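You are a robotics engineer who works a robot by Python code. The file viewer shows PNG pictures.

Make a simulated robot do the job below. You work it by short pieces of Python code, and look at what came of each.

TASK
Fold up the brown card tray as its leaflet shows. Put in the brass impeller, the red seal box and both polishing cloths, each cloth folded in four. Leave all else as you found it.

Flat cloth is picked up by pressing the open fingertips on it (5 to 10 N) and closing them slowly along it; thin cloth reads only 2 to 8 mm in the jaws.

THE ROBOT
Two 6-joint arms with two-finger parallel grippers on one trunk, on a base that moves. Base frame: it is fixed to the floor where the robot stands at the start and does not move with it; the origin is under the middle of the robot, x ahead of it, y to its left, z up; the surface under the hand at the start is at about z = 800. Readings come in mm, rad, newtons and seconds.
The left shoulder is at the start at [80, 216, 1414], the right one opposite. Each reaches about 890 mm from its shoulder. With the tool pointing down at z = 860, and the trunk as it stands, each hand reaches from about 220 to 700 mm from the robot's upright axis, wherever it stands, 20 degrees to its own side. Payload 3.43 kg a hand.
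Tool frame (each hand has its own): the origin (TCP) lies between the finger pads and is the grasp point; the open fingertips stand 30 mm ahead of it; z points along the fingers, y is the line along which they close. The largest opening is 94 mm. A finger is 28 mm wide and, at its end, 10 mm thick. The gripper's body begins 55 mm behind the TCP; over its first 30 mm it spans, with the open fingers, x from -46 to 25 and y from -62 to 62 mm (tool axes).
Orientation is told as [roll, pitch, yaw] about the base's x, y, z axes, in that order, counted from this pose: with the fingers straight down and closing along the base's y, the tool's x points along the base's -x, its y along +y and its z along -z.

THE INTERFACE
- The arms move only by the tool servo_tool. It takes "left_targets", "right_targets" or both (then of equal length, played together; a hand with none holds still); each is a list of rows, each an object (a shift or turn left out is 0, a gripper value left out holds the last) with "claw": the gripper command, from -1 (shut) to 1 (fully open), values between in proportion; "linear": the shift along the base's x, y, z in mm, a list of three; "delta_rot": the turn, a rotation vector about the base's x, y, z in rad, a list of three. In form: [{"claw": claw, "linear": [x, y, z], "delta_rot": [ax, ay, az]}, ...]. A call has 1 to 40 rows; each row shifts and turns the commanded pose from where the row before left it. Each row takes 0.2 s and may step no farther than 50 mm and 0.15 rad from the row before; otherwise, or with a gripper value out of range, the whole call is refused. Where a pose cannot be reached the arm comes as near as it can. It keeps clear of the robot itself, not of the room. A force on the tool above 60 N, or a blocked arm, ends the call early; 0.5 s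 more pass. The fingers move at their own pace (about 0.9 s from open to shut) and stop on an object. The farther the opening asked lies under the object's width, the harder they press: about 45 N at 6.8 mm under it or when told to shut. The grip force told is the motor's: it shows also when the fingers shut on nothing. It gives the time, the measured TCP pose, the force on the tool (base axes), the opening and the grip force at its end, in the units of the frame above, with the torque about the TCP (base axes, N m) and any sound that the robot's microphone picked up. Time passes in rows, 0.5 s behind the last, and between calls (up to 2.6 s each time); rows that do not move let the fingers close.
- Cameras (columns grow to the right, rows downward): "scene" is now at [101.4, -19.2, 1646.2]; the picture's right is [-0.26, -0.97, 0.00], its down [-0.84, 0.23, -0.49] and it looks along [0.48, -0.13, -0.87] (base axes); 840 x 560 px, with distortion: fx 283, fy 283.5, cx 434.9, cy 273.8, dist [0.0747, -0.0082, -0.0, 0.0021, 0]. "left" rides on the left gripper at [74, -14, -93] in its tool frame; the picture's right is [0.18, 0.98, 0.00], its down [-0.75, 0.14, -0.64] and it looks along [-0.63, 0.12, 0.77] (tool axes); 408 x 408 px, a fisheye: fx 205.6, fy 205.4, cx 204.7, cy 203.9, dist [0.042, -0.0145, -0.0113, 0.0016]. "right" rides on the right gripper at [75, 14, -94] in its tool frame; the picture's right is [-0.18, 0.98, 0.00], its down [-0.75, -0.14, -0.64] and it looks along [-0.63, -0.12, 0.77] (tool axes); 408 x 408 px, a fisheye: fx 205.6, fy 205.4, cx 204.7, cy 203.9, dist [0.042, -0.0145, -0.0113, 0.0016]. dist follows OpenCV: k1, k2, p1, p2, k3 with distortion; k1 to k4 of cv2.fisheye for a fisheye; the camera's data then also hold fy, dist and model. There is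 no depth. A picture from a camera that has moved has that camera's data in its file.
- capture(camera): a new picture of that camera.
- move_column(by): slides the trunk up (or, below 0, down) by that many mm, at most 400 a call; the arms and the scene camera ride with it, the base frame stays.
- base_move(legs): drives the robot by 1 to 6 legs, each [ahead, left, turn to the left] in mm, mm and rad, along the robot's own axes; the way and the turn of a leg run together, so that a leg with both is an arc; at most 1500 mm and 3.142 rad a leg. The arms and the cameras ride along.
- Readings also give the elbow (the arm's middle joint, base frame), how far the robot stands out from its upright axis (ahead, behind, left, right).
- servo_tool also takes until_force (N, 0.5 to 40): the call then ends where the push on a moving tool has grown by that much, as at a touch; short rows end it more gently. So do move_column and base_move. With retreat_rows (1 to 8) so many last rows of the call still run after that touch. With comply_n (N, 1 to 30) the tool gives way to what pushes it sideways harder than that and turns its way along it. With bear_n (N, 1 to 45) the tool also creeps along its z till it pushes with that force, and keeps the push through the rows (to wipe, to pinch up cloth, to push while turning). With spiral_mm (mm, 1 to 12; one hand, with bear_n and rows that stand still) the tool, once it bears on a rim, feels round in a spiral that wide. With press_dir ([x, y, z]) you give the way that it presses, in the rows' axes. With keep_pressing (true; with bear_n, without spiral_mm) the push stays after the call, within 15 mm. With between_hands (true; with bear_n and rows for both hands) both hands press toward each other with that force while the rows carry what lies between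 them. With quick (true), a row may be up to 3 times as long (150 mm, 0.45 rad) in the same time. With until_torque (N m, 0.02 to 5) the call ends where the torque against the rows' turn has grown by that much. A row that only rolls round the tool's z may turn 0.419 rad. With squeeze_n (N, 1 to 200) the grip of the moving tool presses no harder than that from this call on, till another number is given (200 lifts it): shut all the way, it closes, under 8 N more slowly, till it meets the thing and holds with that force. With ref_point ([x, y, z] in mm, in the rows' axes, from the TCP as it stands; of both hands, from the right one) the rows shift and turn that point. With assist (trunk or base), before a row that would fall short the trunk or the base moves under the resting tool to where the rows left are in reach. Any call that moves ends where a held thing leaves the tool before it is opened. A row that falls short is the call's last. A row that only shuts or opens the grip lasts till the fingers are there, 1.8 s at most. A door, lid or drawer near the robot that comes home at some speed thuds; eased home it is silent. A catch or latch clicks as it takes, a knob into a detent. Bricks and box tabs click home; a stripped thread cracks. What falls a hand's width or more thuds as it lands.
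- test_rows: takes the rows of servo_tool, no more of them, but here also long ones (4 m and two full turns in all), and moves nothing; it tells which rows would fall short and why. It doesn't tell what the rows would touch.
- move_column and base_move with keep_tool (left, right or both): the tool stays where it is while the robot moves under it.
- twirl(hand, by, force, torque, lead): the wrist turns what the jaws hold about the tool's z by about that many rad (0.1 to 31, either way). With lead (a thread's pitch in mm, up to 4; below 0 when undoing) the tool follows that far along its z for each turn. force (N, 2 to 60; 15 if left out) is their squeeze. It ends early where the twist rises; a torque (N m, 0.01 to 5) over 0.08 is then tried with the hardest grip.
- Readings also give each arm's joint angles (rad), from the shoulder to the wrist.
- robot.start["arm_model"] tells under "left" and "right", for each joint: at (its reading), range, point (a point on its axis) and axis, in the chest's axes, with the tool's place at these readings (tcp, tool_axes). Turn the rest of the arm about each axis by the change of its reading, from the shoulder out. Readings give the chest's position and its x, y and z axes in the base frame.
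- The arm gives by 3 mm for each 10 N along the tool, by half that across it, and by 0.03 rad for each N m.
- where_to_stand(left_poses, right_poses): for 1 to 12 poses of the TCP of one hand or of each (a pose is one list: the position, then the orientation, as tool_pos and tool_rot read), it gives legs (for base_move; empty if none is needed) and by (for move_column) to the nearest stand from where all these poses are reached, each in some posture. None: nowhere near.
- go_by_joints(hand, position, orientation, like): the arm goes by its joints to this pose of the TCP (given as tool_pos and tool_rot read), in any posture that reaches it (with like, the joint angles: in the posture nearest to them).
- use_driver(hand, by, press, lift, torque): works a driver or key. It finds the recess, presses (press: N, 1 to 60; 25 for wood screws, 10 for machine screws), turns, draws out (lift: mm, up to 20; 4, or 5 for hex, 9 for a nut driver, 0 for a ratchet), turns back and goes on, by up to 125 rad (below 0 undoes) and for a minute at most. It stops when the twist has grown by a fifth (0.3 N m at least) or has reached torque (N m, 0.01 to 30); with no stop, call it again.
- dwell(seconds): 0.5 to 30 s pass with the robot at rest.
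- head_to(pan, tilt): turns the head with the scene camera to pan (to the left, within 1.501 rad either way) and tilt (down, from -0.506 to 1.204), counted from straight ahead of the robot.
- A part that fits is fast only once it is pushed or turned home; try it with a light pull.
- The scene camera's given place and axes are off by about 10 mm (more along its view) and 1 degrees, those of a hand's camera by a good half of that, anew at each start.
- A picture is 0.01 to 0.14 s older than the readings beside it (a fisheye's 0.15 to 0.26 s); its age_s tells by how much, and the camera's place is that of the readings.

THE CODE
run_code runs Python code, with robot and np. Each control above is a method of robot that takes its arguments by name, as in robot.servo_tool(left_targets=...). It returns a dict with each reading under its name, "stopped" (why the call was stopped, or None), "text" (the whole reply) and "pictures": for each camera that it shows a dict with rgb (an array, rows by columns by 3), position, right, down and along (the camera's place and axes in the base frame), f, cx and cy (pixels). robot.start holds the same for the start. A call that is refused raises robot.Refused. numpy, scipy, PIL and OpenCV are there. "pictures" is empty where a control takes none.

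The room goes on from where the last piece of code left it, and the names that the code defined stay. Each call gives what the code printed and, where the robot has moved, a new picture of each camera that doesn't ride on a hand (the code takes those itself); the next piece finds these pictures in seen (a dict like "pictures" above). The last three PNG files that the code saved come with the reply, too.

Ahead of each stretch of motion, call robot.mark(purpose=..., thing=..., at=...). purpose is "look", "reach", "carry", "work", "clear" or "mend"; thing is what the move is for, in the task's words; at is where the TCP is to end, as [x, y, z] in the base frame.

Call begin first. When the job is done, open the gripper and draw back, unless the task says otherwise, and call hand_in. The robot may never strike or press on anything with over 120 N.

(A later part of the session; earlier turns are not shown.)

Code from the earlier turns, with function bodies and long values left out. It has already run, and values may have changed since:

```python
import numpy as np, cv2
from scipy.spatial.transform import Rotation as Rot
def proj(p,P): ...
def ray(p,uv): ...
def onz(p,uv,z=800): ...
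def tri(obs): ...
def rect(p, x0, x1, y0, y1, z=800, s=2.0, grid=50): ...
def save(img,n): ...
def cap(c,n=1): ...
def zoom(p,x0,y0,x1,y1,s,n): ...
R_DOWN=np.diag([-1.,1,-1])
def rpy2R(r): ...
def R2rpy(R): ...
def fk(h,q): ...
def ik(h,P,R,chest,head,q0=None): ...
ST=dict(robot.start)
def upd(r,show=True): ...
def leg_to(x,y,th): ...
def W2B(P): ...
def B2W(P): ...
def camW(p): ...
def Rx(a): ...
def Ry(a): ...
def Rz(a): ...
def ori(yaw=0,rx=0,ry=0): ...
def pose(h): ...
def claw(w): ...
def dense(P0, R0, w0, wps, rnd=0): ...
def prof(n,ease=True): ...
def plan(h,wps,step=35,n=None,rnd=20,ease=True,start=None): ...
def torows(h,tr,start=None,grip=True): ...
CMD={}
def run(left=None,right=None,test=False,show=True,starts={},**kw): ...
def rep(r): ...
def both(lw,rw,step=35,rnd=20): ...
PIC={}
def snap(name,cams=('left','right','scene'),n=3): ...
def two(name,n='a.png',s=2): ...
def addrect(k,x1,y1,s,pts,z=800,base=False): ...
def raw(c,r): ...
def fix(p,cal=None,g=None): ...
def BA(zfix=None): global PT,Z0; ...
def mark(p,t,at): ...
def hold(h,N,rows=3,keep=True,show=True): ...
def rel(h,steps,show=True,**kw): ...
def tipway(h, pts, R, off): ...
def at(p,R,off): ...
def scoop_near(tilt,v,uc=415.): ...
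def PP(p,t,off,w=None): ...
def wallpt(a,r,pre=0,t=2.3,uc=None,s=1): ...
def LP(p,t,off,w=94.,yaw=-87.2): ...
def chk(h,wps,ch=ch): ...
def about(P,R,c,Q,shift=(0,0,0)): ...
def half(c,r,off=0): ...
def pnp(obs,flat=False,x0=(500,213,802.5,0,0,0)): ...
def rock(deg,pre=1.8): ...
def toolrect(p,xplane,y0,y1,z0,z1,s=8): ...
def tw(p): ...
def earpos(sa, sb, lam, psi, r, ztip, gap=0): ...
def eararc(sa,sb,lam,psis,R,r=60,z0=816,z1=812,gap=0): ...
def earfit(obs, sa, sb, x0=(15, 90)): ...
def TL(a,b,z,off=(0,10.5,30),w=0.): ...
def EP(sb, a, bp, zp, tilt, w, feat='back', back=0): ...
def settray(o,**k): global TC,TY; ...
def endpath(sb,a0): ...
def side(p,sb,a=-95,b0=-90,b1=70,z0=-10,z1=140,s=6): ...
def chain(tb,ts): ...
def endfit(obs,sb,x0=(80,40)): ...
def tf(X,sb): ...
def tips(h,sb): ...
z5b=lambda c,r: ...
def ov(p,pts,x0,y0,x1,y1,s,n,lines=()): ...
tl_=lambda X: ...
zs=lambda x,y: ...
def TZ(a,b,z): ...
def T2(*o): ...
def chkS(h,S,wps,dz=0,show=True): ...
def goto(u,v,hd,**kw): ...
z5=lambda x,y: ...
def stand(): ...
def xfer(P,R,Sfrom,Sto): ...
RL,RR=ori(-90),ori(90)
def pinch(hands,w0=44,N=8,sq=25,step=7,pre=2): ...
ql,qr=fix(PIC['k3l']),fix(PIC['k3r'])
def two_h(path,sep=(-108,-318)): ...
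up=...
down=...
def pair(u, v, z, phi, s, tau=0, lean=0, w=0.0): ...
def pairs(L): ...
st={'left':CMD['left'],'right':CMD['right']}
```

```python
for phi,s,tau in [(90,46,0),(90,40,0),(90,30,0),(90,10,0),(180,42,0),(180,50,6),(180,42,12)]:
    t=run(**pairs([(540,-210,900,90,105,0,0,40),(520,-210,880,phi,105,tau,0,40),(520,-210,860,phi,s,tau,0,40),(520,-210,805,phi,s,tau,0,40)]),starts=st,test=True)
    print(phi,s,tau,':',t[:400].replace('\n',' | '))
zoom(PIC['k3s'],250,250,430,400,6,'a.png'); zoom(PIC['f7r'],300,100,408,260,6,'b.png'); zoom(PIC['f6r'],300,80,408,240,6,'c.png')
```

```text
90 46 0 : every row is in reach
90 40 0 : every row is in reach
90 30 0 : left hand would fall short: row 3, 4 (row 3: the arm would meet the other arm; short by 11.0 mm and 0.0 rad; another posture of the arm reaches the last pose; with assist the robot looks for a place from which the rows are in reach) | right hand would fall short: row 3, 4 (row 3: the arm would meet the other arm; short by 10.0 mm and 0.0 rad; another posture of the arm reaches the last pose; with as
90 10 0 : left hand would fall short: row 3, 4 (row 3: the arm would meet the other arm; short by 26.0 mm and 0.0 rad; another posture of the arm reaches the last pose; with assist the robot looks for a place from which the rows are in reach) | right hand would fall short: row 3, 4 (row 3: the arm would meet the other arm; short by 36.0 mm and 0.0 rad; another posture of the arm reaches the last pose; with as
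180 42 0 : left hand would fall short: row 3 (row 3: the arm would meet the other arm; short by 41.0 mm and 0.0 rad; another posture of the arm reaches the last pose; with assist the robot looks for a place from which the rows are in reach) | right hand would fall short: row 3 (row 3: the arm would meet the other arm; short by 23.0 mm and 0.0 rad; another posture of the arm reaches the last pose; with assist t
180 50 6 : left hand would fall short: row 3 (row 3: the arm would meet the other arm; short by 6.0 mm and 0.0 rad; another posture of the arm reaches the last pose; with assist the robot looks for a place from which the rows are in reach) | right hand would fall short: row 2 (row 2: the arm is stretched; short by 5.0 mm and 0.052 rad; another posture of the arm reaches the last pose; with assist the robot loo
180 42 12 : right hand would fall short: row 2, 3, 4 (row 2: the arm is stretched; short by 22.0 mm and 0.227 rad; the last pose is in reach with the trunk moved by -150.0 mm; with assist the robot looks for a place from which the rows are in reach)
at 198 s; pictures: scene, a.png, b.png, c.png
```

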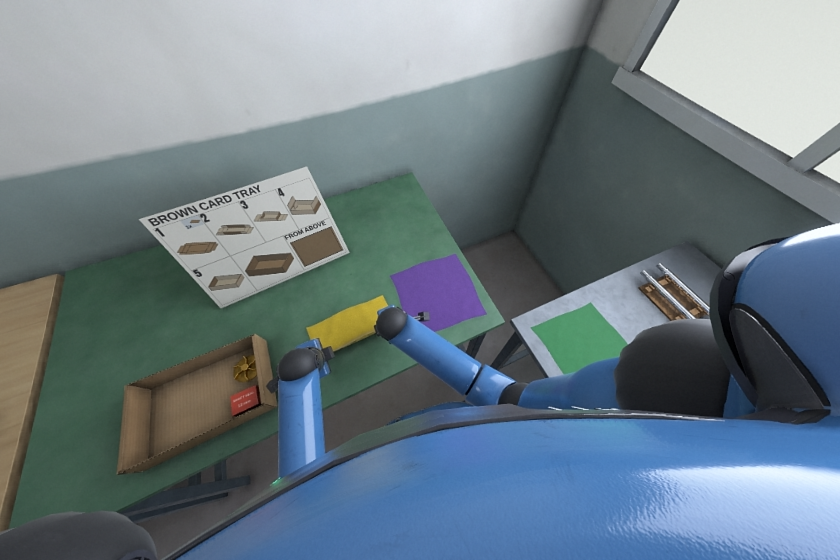

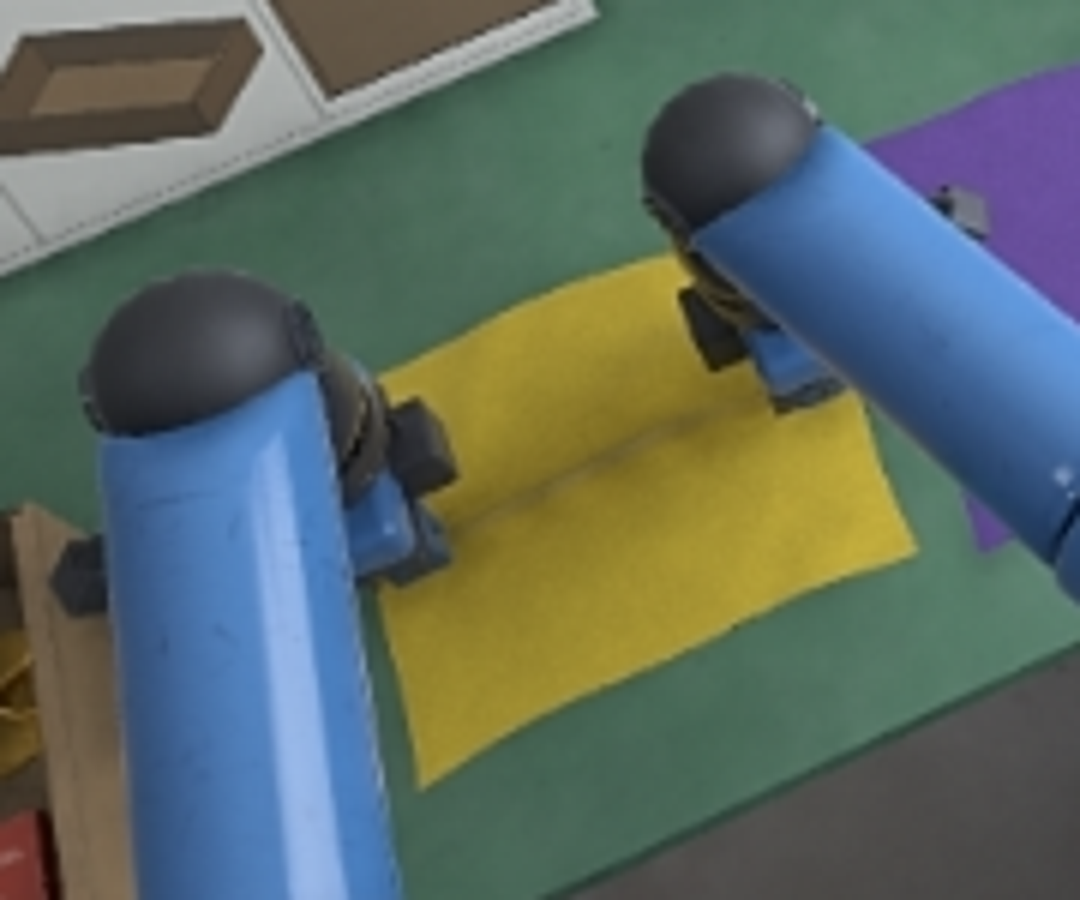

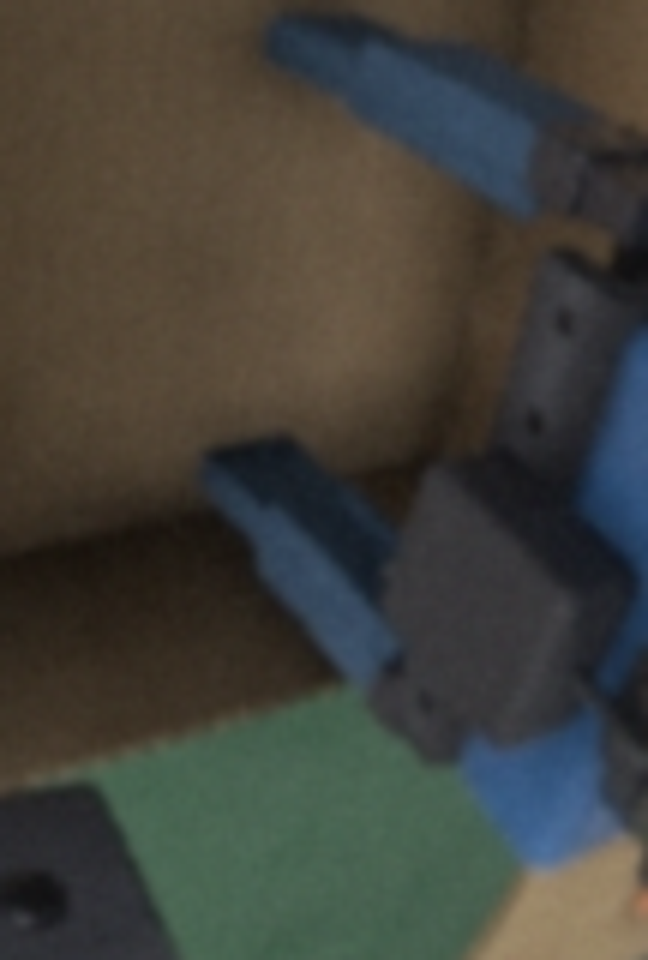

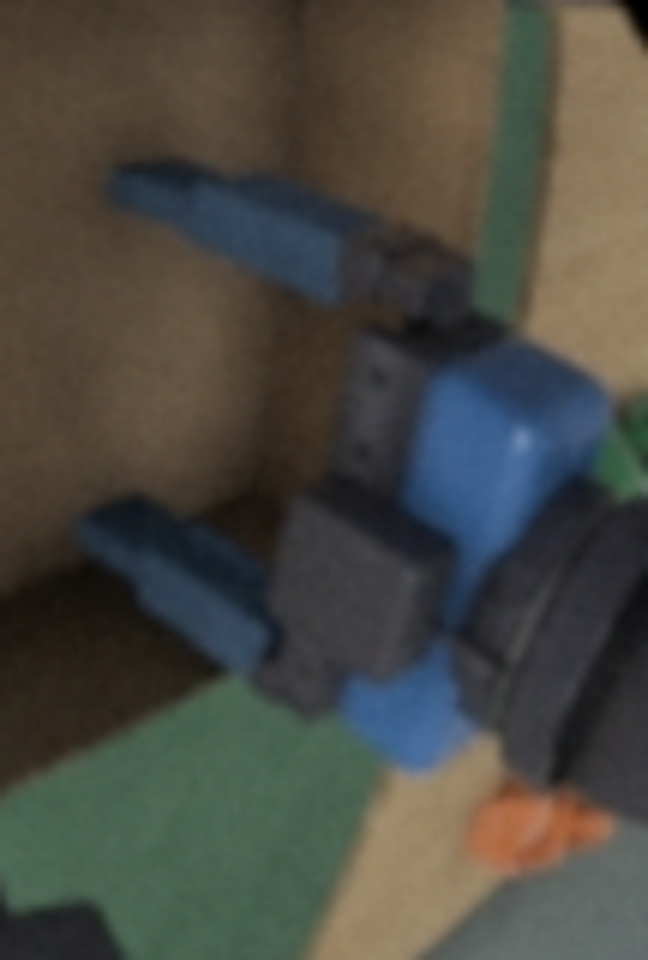

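```python
rel_=[(487,838.5,-22,20),(481,841,-22,30),(468,848,-20,40),(458,866,-15,44),(456,890,-8,44)]
st={'left':CMD['left'],'right':CMD['right']}
print(run(**two_h(rel_),starts=st,test=True))
mark('clear','yellow polishing cloth',[456,-318,890])
r=run(**two_h(rel_),starts=st)
snap('k6',n=4); two('k6'); zoom(PIC['k6s'],240,230,480,430,4.5,'b.png')
```

```text
every row is in reach
t 200.4 stopped: None | left joints allow a turn about the tool's z of: [1.571, -4.363] / right joints allow a turn about the tool's z of: [4.014, -1.92] / stops so far: 1, the hardest at 60 N
   left [ 456.  -108.3  888.8] yaw,ry,rx [-90.1  -7.9   0.1] F [-1.1 -0.8 -1.2] T [-0.17 -0.31  0.26] w 44.4 0.1
   right [ 457.3 -318.4  888.6] yaw,ry,rx [89.8 -8.1 -0. ] F [ 0.9  0.2 -2.3] T [0.32 0.11 0.09] w 44.1 0.0
at 200 s; pictures: scene, a.png, b.png
```

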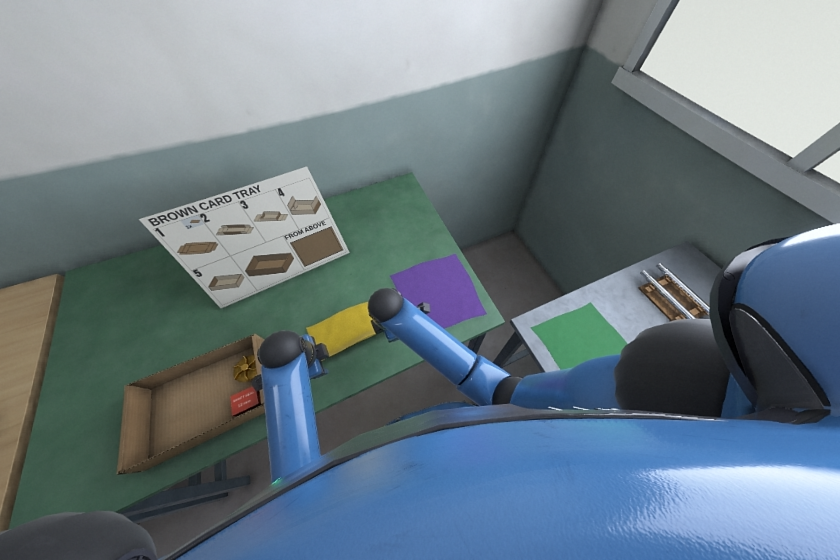

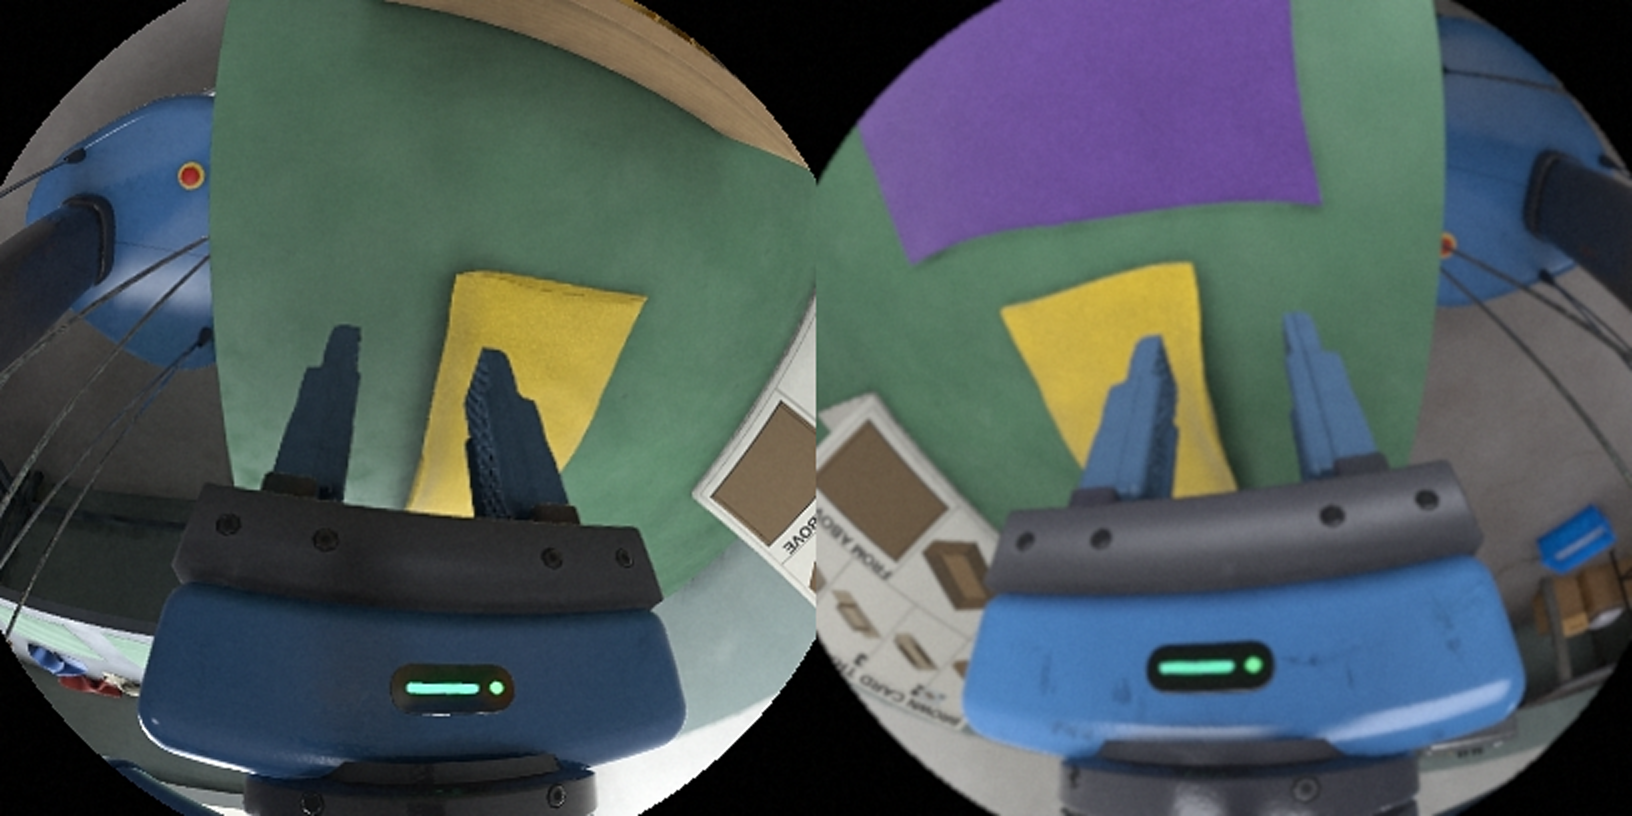

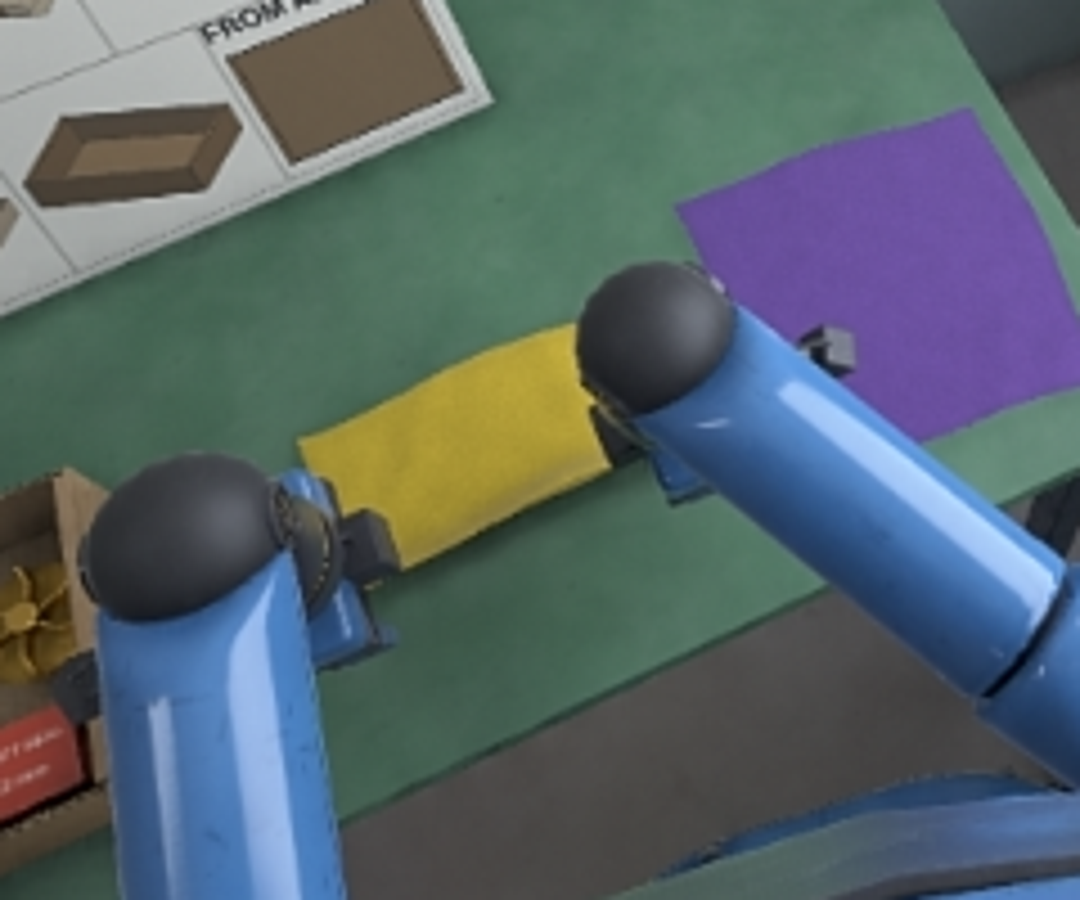

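```python
ql,qr=fix(PIC['k6l']),fix(PIC['k6r'])
for nm,q,c,o in [('NL',ql,(457,273),0),('FL',ql,(648,296),0),('Lmid',ql,(550,285),0),('NR',qr,(1192,263),816),('FR',qr,(1001,310),816),('Rmid',qr,(1100,281),816),('Nmid',qr,(1212,425),816)]:
    print(nm,onz(q,half(*c,o),803).round(1))
save(np.hstack([rect(ql,430,680,-360,-40,803,2),rect(qr,430,680,-360,-40,803,2)]),'c.png')
def segd(a,b,c,d):
    A=np.linspace(a,b,30);B=np.linspace(c,d,30); return np.linalg.norm(A[:,None]-B[None],axis=2).min()
def chk2(S,L,dz=0):
    ch=np.array([S[0],S[1],1414+dz])+Rz(S[2])@[-1,4,0]; q={h:ST[h+'_joint angles'] for h in ('left','right')}
    for x in L:
        pp=pair(*x); seg={}; o=[]
        for h in q:
            q[h],e=ik(h,pp[h][0],pp[h][1],ch,np.radians(S[2]),q[h]); pts=ch+fk(h,q[h])[2]@Rz(S[2]).T
            seg[h]=[(pts[3],pts[5]),(pts[5],pp[h][0]-pp[h][1]@[0,0,90])]; o.append(f"{h[0]} e{e:.0f} q{np.round(np.array(q[h])[[0,1,3,4,5,6]],2)}")
        print(x,'clear',round(min(segd(*a,*b) for a in seg['left'] for b in seg['right'])),*o)
S3=np.array([150,30,-32.]); S4=np.array([50,120,0.])
chk2(S3,[(545,-208,900,22+0,60,2,0),(545,-208,900,0,60,2,0),(545,-208,803,0,49,2,0),(545,-208,915,0,49,2,0),(580,-190,960,30,49,2,8),(620,-170,985,58,49,2,16)])
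chk2(S4,[(570,215,985,90,49,2,16),(595,215,915,90,49,2,5),(530,215,860,90,49,2,15),(475,215,812,90,49,2,20)])
```

```text
NL [[485.9 -87.2 803. ]]
FL [[606.6 -78.4 803. ]]
Lmid [[537.9 -85.2 803. ]]
NR [[ 483.7 -337.2  803. ]]
FR [[ 609.5 -331.1  803. ]]
Rmid [[ 535.6 -335.8  803. ]]
Nmid [[ 496.2 -227.9  803. ]]
(545, -208, 900, 22, 60, 2, 0) clear 128 l e0 q[-0.36  0.28  1.59  0.04 -1.88 -1.83] r e0 q[-0.45  0.09  1.84  0.02 -1.9  -0.49]
(545, -208, 900, 0, 60, 2, 0) clear 110 l e0 q[-0.38  0.35  1.49  0.03 -1.86 -2.19] r e0 q[-0.51  0.07  1.87  0.   -1.9  -0.04]
(545, -208, 803, 0, 49, 2, 0) clear 94 l e0 q[-0.4   0.33  1.22  0.03 -1.57 -2.18] r e0 q[-0.51  0.08  1.56  0.   -1.6  -0.04]
(545, -208, 915, 0, 49, 2, 0) clear 93 l e0 q[-0.4   0.34  1.56  0.03 -1.91 -2.17] r e0 q[-0.51  0.11  1.87  0.   -1.94 -0.04]
(580, -190, 960, 30, 49, 2, 8) clear 106 l e0 q[-0.27  0.24  1.84  0.07 -1.95 -1.76] r e0 q[-0.56  0.22  1.87 -0.11 -1.98 -0.57]
(620, -170, 985, 58, 49, 2, 16) clear 106 l e0 q[-0.23  0.14  2.03 -0.03 -1.9  -1.36] r e0 q[-0.57  0.29  1.82 -0.13 -1.86 -1.05]
(570, 215, 985, 90, 49, 2, 16) clear 106 l e0 q[-0.18  0.17  1.99 -0.02 -1.88 -1.4 ] r e0 q[-0.59  0.35  1.74 -0.13 -1.83 -1.04]
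(595, 215, 915, 90, 49, 2, 5) clear 106 l e0 q[-0.15  0.29  1.62  0.02 -1.82 -1.42] r e0 q[-0.51  0.46  1.36 -0.01 -1.73 -1.06]
(530, 215, 860, 90, 49, 2, 15) clear 106 l e0 q[-0.2  -0.02  1.82 -0.02 -1.54 -1.38] r e0 q[-0.63  0.19  1.57 -0.13 -1.52 -0.95]
(475, 215, 812, 90, 49, 2, 20) clear 106 l e0 q[-0.25 -0.23  1.85 -0.05 -1.28 -1.32] r e0 q[-0.75  0.02  1.6  -0.22 -1.35 -0.8 ]
at 200 s; pictures: c.png
```

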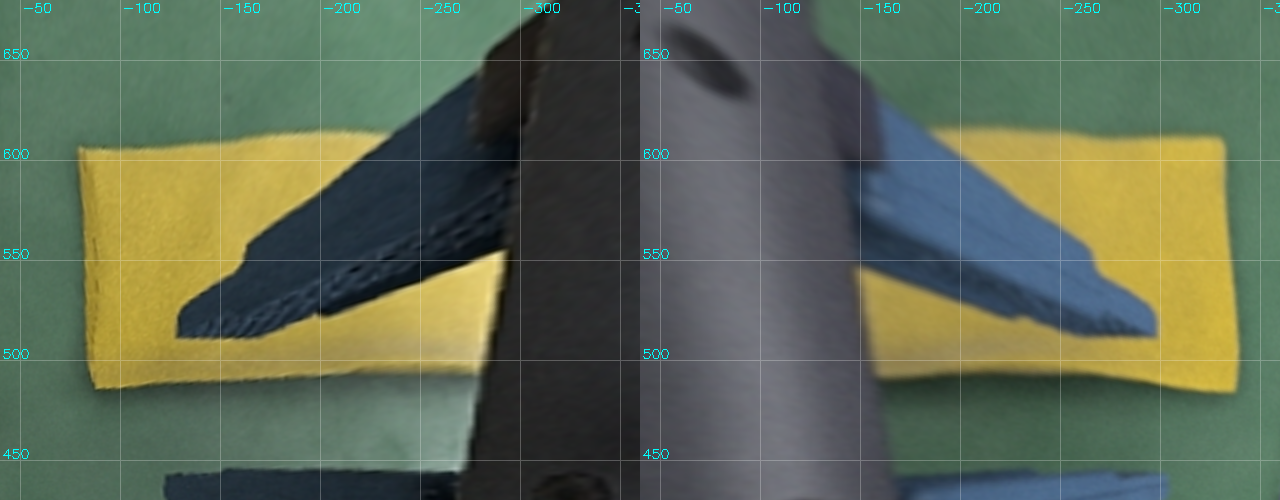

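```python
def pplan(L,step=40,ease=True,n=None):
    # L: pair parameter tuples, first one is the start; smooth path in pair space
    L=np.array([list(x)+[0]*(8-len(x)) for x in L],float); ps=[pair(*x) for x in L]
    d=[max(max(np.linalg.norm(a[h][0]-b[h][0]),Rot.from_matrix(a[h][1]@b[h][1].T).magnitude()*300) for h in a) for a,b in zip(ps[:-1],ps[1:])]
    s=np.r_[0,np.cumsum(np.maximum(d,1e-3))]
    if n is None:
        n=1
        while np.max(np.diff(np.r_[0,prof(n,ease)]))*s[-1]>step: n+=1
    from scipy.interpolate import PchipInterpolator as PI
    X=PI(s,L)(np.minimum(prof(n,ease)*s[-1],s[-1])); X[-1]=L[-1]
    return [tuple(x) for x in X]
def pxfer(x,Sf,St):
    P,_=xfer([x[0],x[1],x[2]],np.eye(3),Sf,St); return (P[0],P[1],P[2],x[3]+St[2]-Sf[2])+tuple(x[4:])
cur=(460.2,-213,860.3,90,105,0,8,44); print(pair(*cur)['left'][0],CMD['left'][0])
pre=(550,-208,895,3.5,58,2.5,0,44); Sn=stand(); tgt=pxfer(pre,S3,Sn); print(Sn,np.round(tgt,1))
L=pplan([cur,tgt],step=42); st={'left':CMD['left'],'right':CMD['right']}
print(len(L),run(**pairs(L),starts=st,test=True))
```

```text
[ 456.02 -108.    890.01] [ 456 -108  890]
[  57.09 -273.59  -10.03] [ 517.1 -344.6  895.    25.5   58.     2.5    0.    44. ]
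10 every row is in reach
at 200 s; pictures: scene
```

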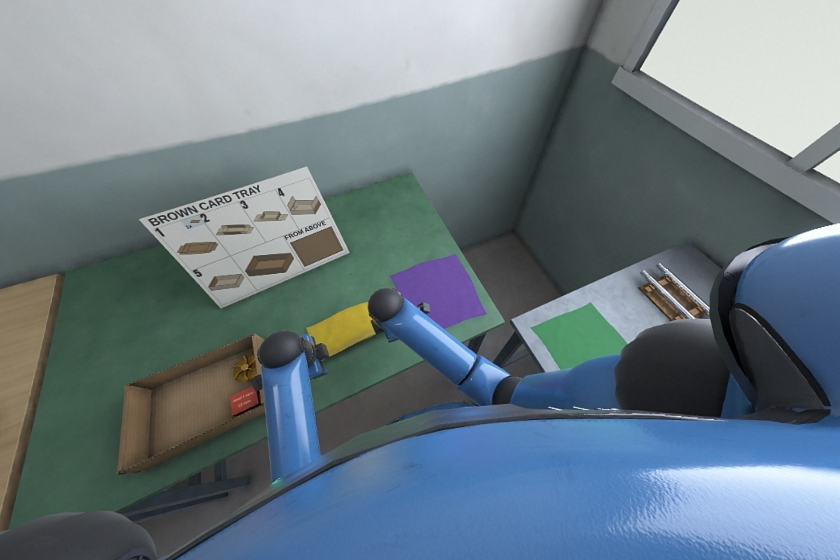

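```python
mark('reach','yellow polishing cloth',[502,-211,835])
r=run(**pairs(L),starts=st)
r=goto(*S3)
snap('k7',n=4); two('k7'); zoom(PIC['k7s'],200,200,520,440,3.5,'b.png')
```

```text
t 203.0 stopped: None | left joints allow a turn about the tool's z of: [0.873, -5.061] / right joints allow a turn about the tool's z of: [2.967, -2.793] / stops so far: 1, the hardest at 60 N
   left [ 570.  -319.6  924.5] yaw,ry,rx [-154.4    2.3   -1.1] F [-0.2 -1.1  0.4] T [-0.01 -0.26  0.23] w 44.4 0.0
   right [ 465.2 -371.1  923.7] yaw,ry,rx [25.6 -2.1  1.1] F [ 0.5  0.4 -1.2] T [ 0.23  0.23 -0.09] w 44.1 0.1
leg [-22.27 318.66  -0.38]
t 205.9 stopped: None | stops so far: 1, the hardest at 60 N
   left [ 607.4 -207.   924.1] yaw,ry,rx [-176.8    2.6   -0.1] F [-0.4  0.2 -1.2] T [-0.06 -0.09  0.24] w 44.4 0.0
   right [ 490.4 -214.4  923.7] yaw,ry,rx [ 3.3 -2.4  0.1] F [ 1.8  0.5 -0.8] T [ 0.45  0.09 -0.04] w 44.1 0.0
now [153.9  31.9   0. ] -32.4
at 206 s; pictures: scene, a.png, b.png
```

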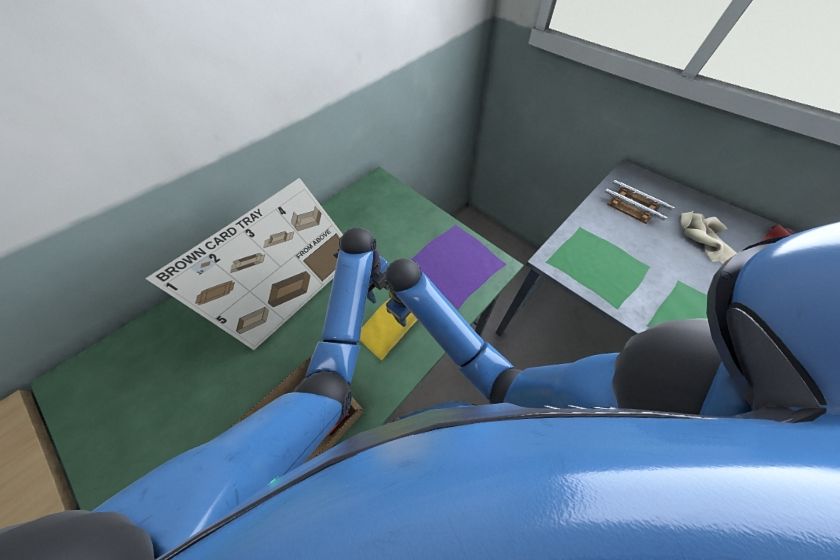

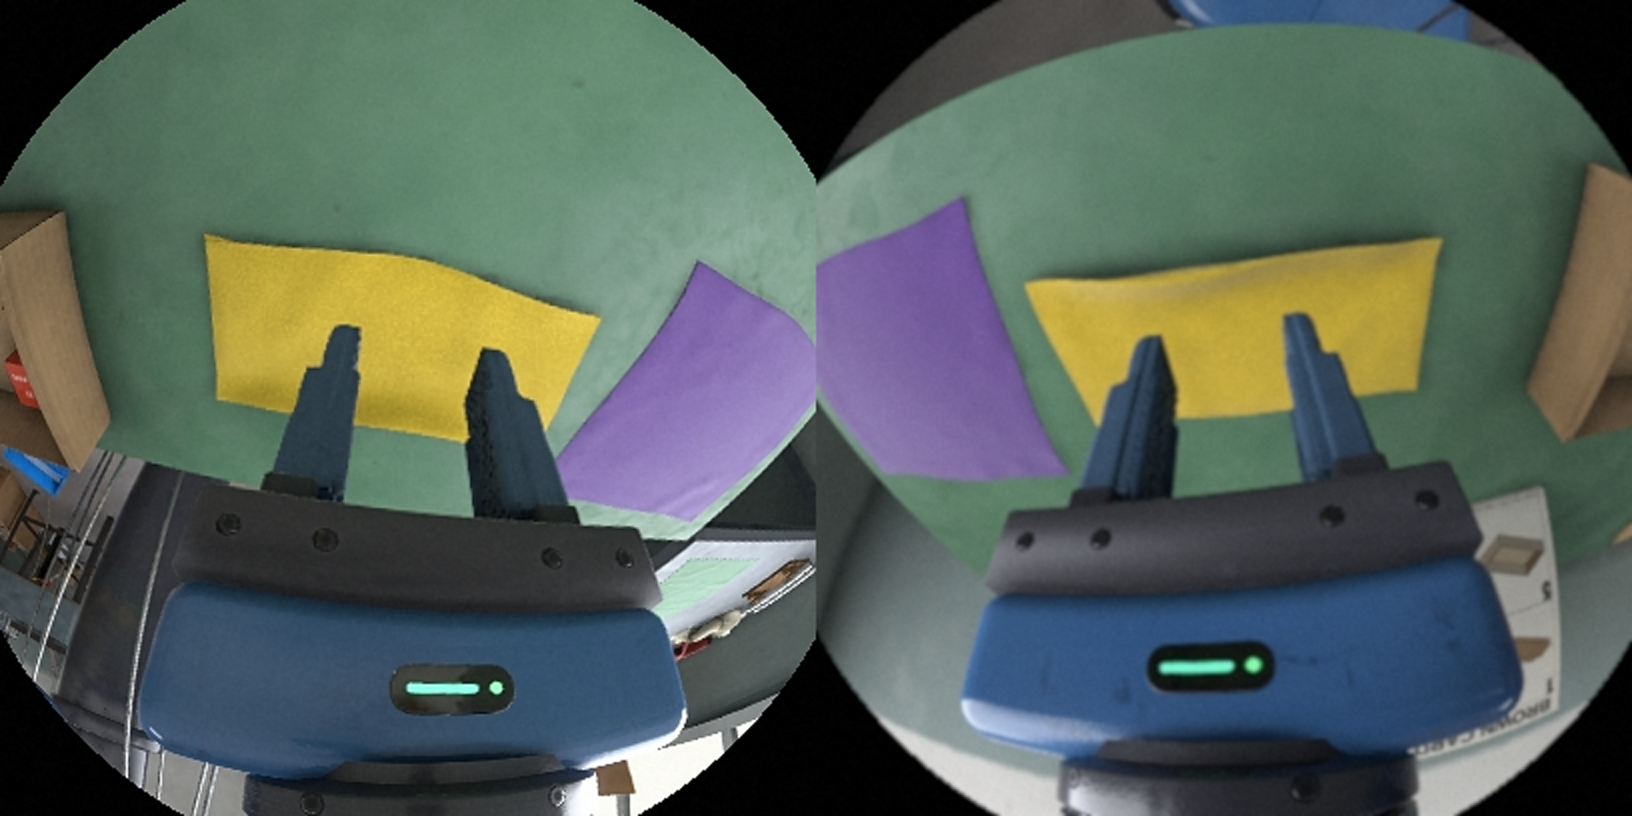

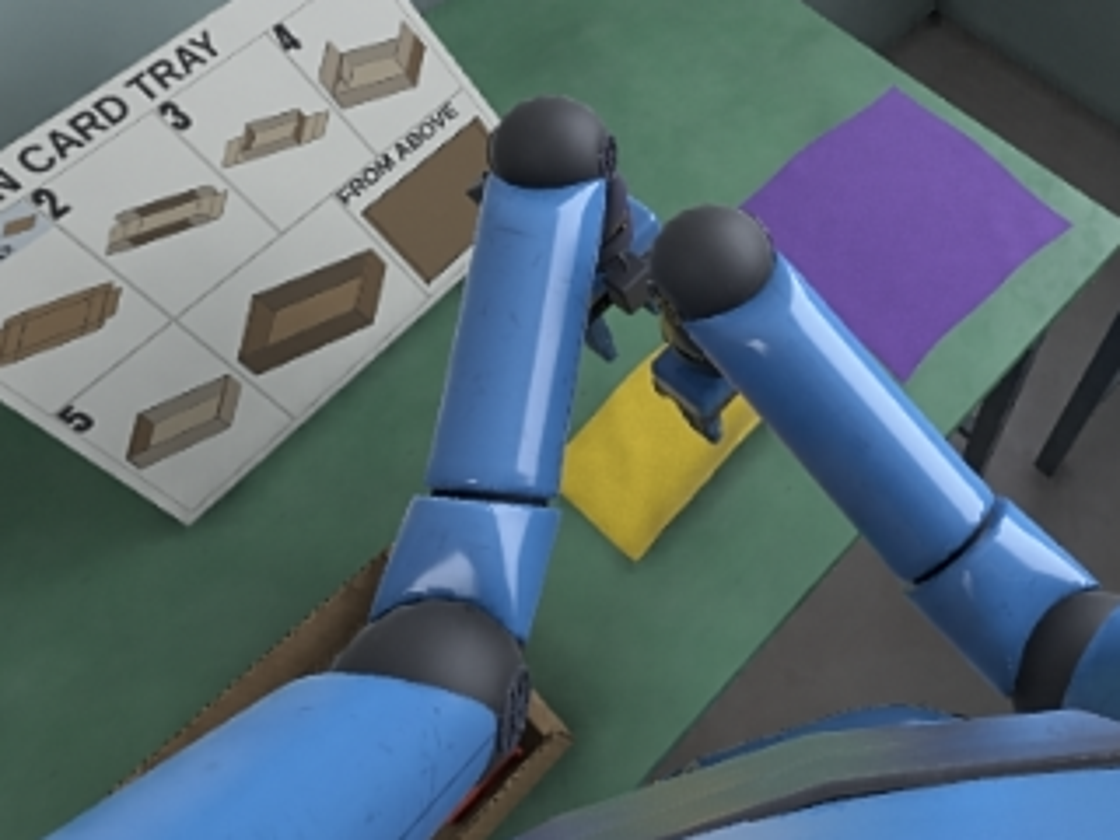

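```python
ql,qr=fix(PIC['k7l']),fix(PIC['k7r'])
for nm,q,c,o in [('FL',ql,(204,235),0),('FR',ql,(601,319),0),('Fmid',ql,(405,256),0),('NL',ql,(217,399),0),('Nmid',ql,(410,434),0),('NR',qr,(1025,283),816),('NL',qr,(1442,238),816),('Nmid',qr,(1230,263),816),('Fmid',qr,(1230,417),816),('FL',qr,(1416,389),816)]:
    print(nm,onz(q,half(*c,o),803).round(1))
zoom(PIC['k7l'],90,100,310,230,6,'a.png'); zoom(PIC['k7r'],95,105,325,225,6,'b.png')
print('Nmid tri',tri([(ql,half(410,434)),(qr,half(1230,263,816))]))
```

```text
FL [[607.7 -79.5 803. ]]
FR [[ 609.8 -328.   803. ]]
Fmid [[ 615.6 -197.7  803. ]]
NL [[478.2 -82.4 803. ]]
Nmid [[ 478.8 -233.5  803. ]]
NR [[ 481.5 -338.5  803. ]]
NL [[483.5 -83.1 803. ]]
Nmid [[ 491.4 -212.1  803. ]]
Fmid [[ 613.  -226.3  803. ]]
FL [[603.9 -82.  803. ]]
Nmid tri [ 488.71 -221.4   813.5 ]
at 206 s; pictures: a.png, b.png
```

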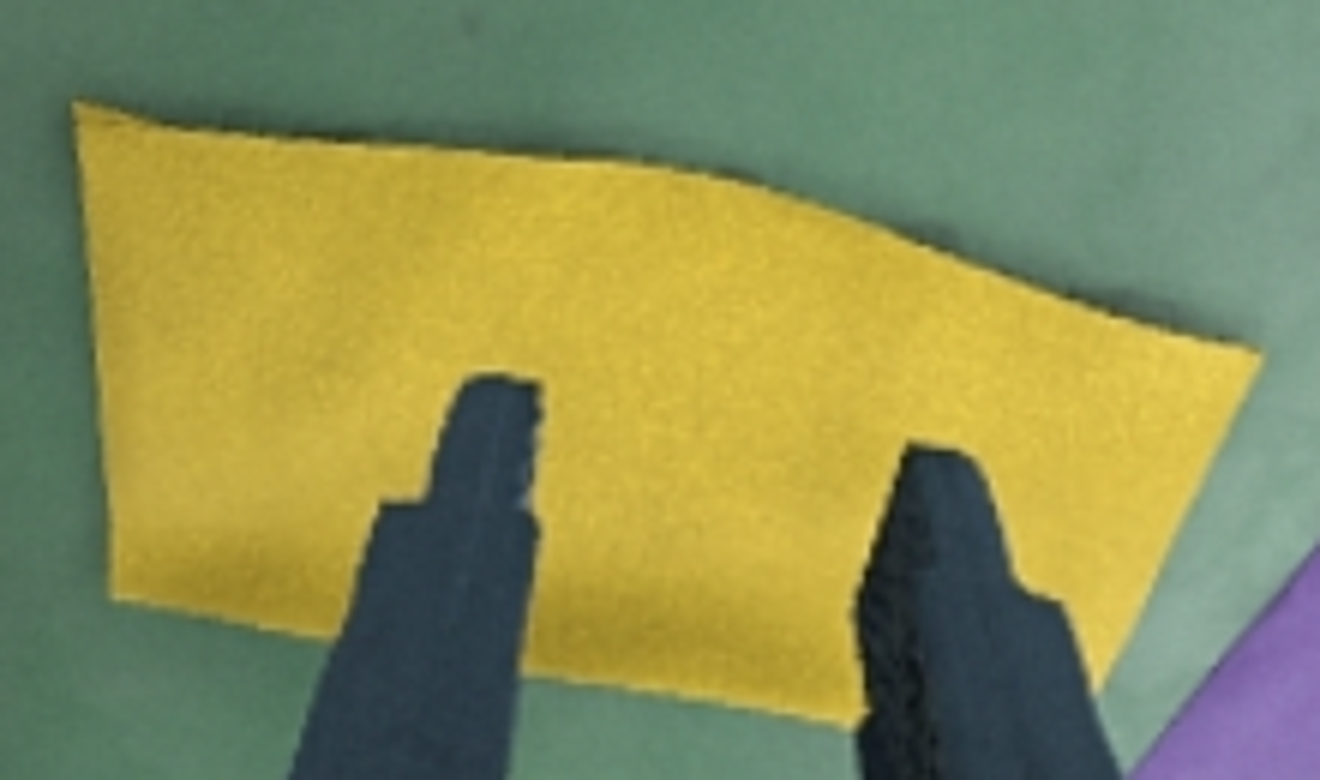

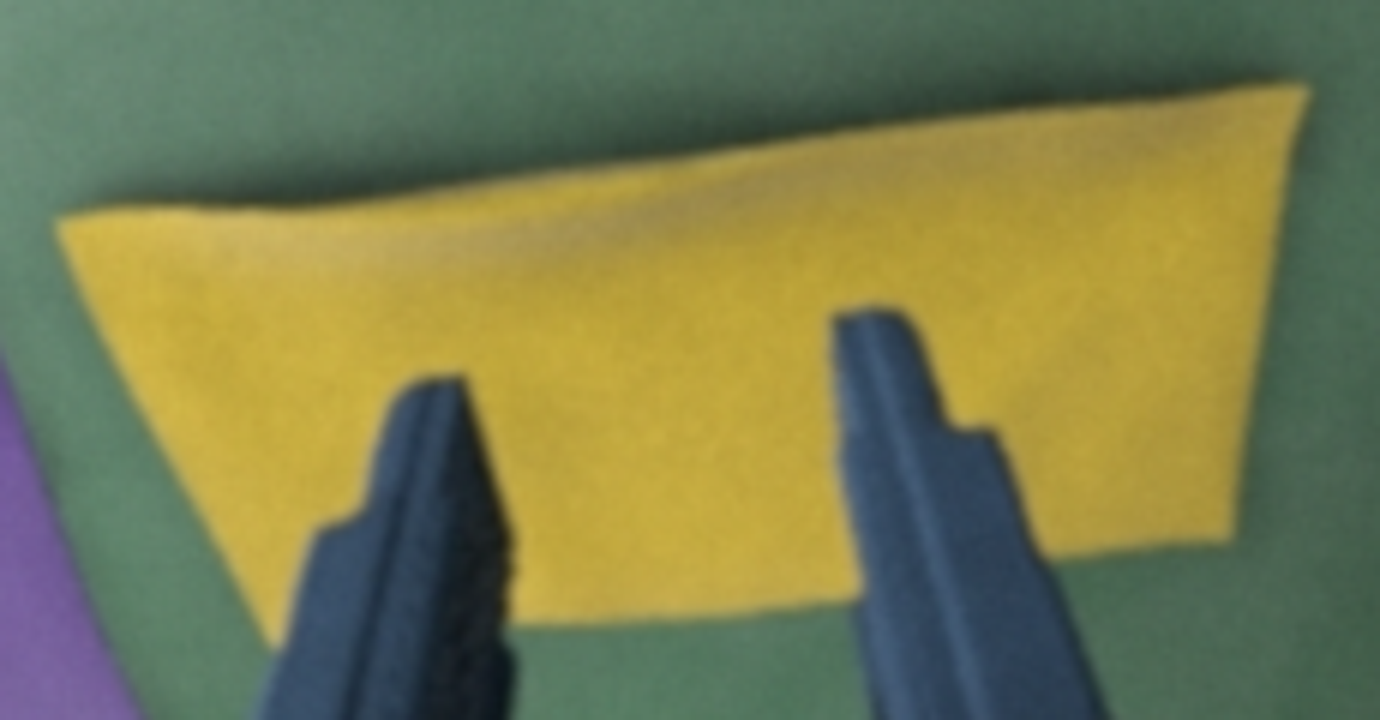

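```python
cur=(549,-210.7,894,3.3,57.3,2.5,0,44); G2=(543,-207.3,804.5,3,48,1.5,0,44)
L=pplan([cur,(543.5,-207.5,840,3,49,1.7,0,44),G2],step=32)
print(len(L),run(**pairs(L),test=True))
r=run(**pairs(L))
snap('k8',cams=('left','right'))
mark('work','yellow polishing cloth: pinch up both layers at the middle',pair(*G2)['right'][0])
r=pinch(('left','right'))
snap('k9',n=4); two('k9'); zoom(PIC['k9l'],150,130,280,210,9,'b.png'); zoom(PIC['k9r'],140,125,270,205,9,'c.png')
```

```text
3 every row is in reach
t 207.0 stopped: None | left joints allow a turn about the tool's z of: [0.873, -2.443] / right joints allow a turn about the tool's z of: [2.443, -2.793] / stops so far: 1, the hardest at 60 N
   left [ 590.7 -205.7  835.1] yaw,ry,rx [-176.8    1.2   -0.1] F [-0.2  0.  -0.3] T [-0.15 -0.29  0.27] w 44.4 0.0
   right [ 493.2 -210.8  834.5] yaw,ry,rx [ 3.3 -1.7  0.2] F [-0.6 -1.  -0.8] T [ 0.46 -0.13 -0.04] w 44.1 0.1
t 213.0 stopped: None | left_mean force: [-1.2, 0.33, 7.88] / right_mean force: [0.7, -0.01, 7.58] / left joints allow a turn about the tool's z of: [0.873, -2.443] / right joints allow a turn about the tool's z of: [2.443, -2.793] / stops so far: 1, the hardest at 60 N
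   left [ 590.4 -205.5  833.7] yaw,ry,rx [-177.     1.4   -0.2] F [-3.1 -0.6 10.1] T [-0.06 -0.07  0.11] w 11.3 22.0
   right [ 494.6 -209.9  832.3] yaw,ry,rx [ 3.2 -1.9  0.3] F [1.7 0.4 8.2] T [0.43 0.02 0.3 ] w 3.6 26.4
at 213 s; pictures: scene, a.png, b.png, c.png
```

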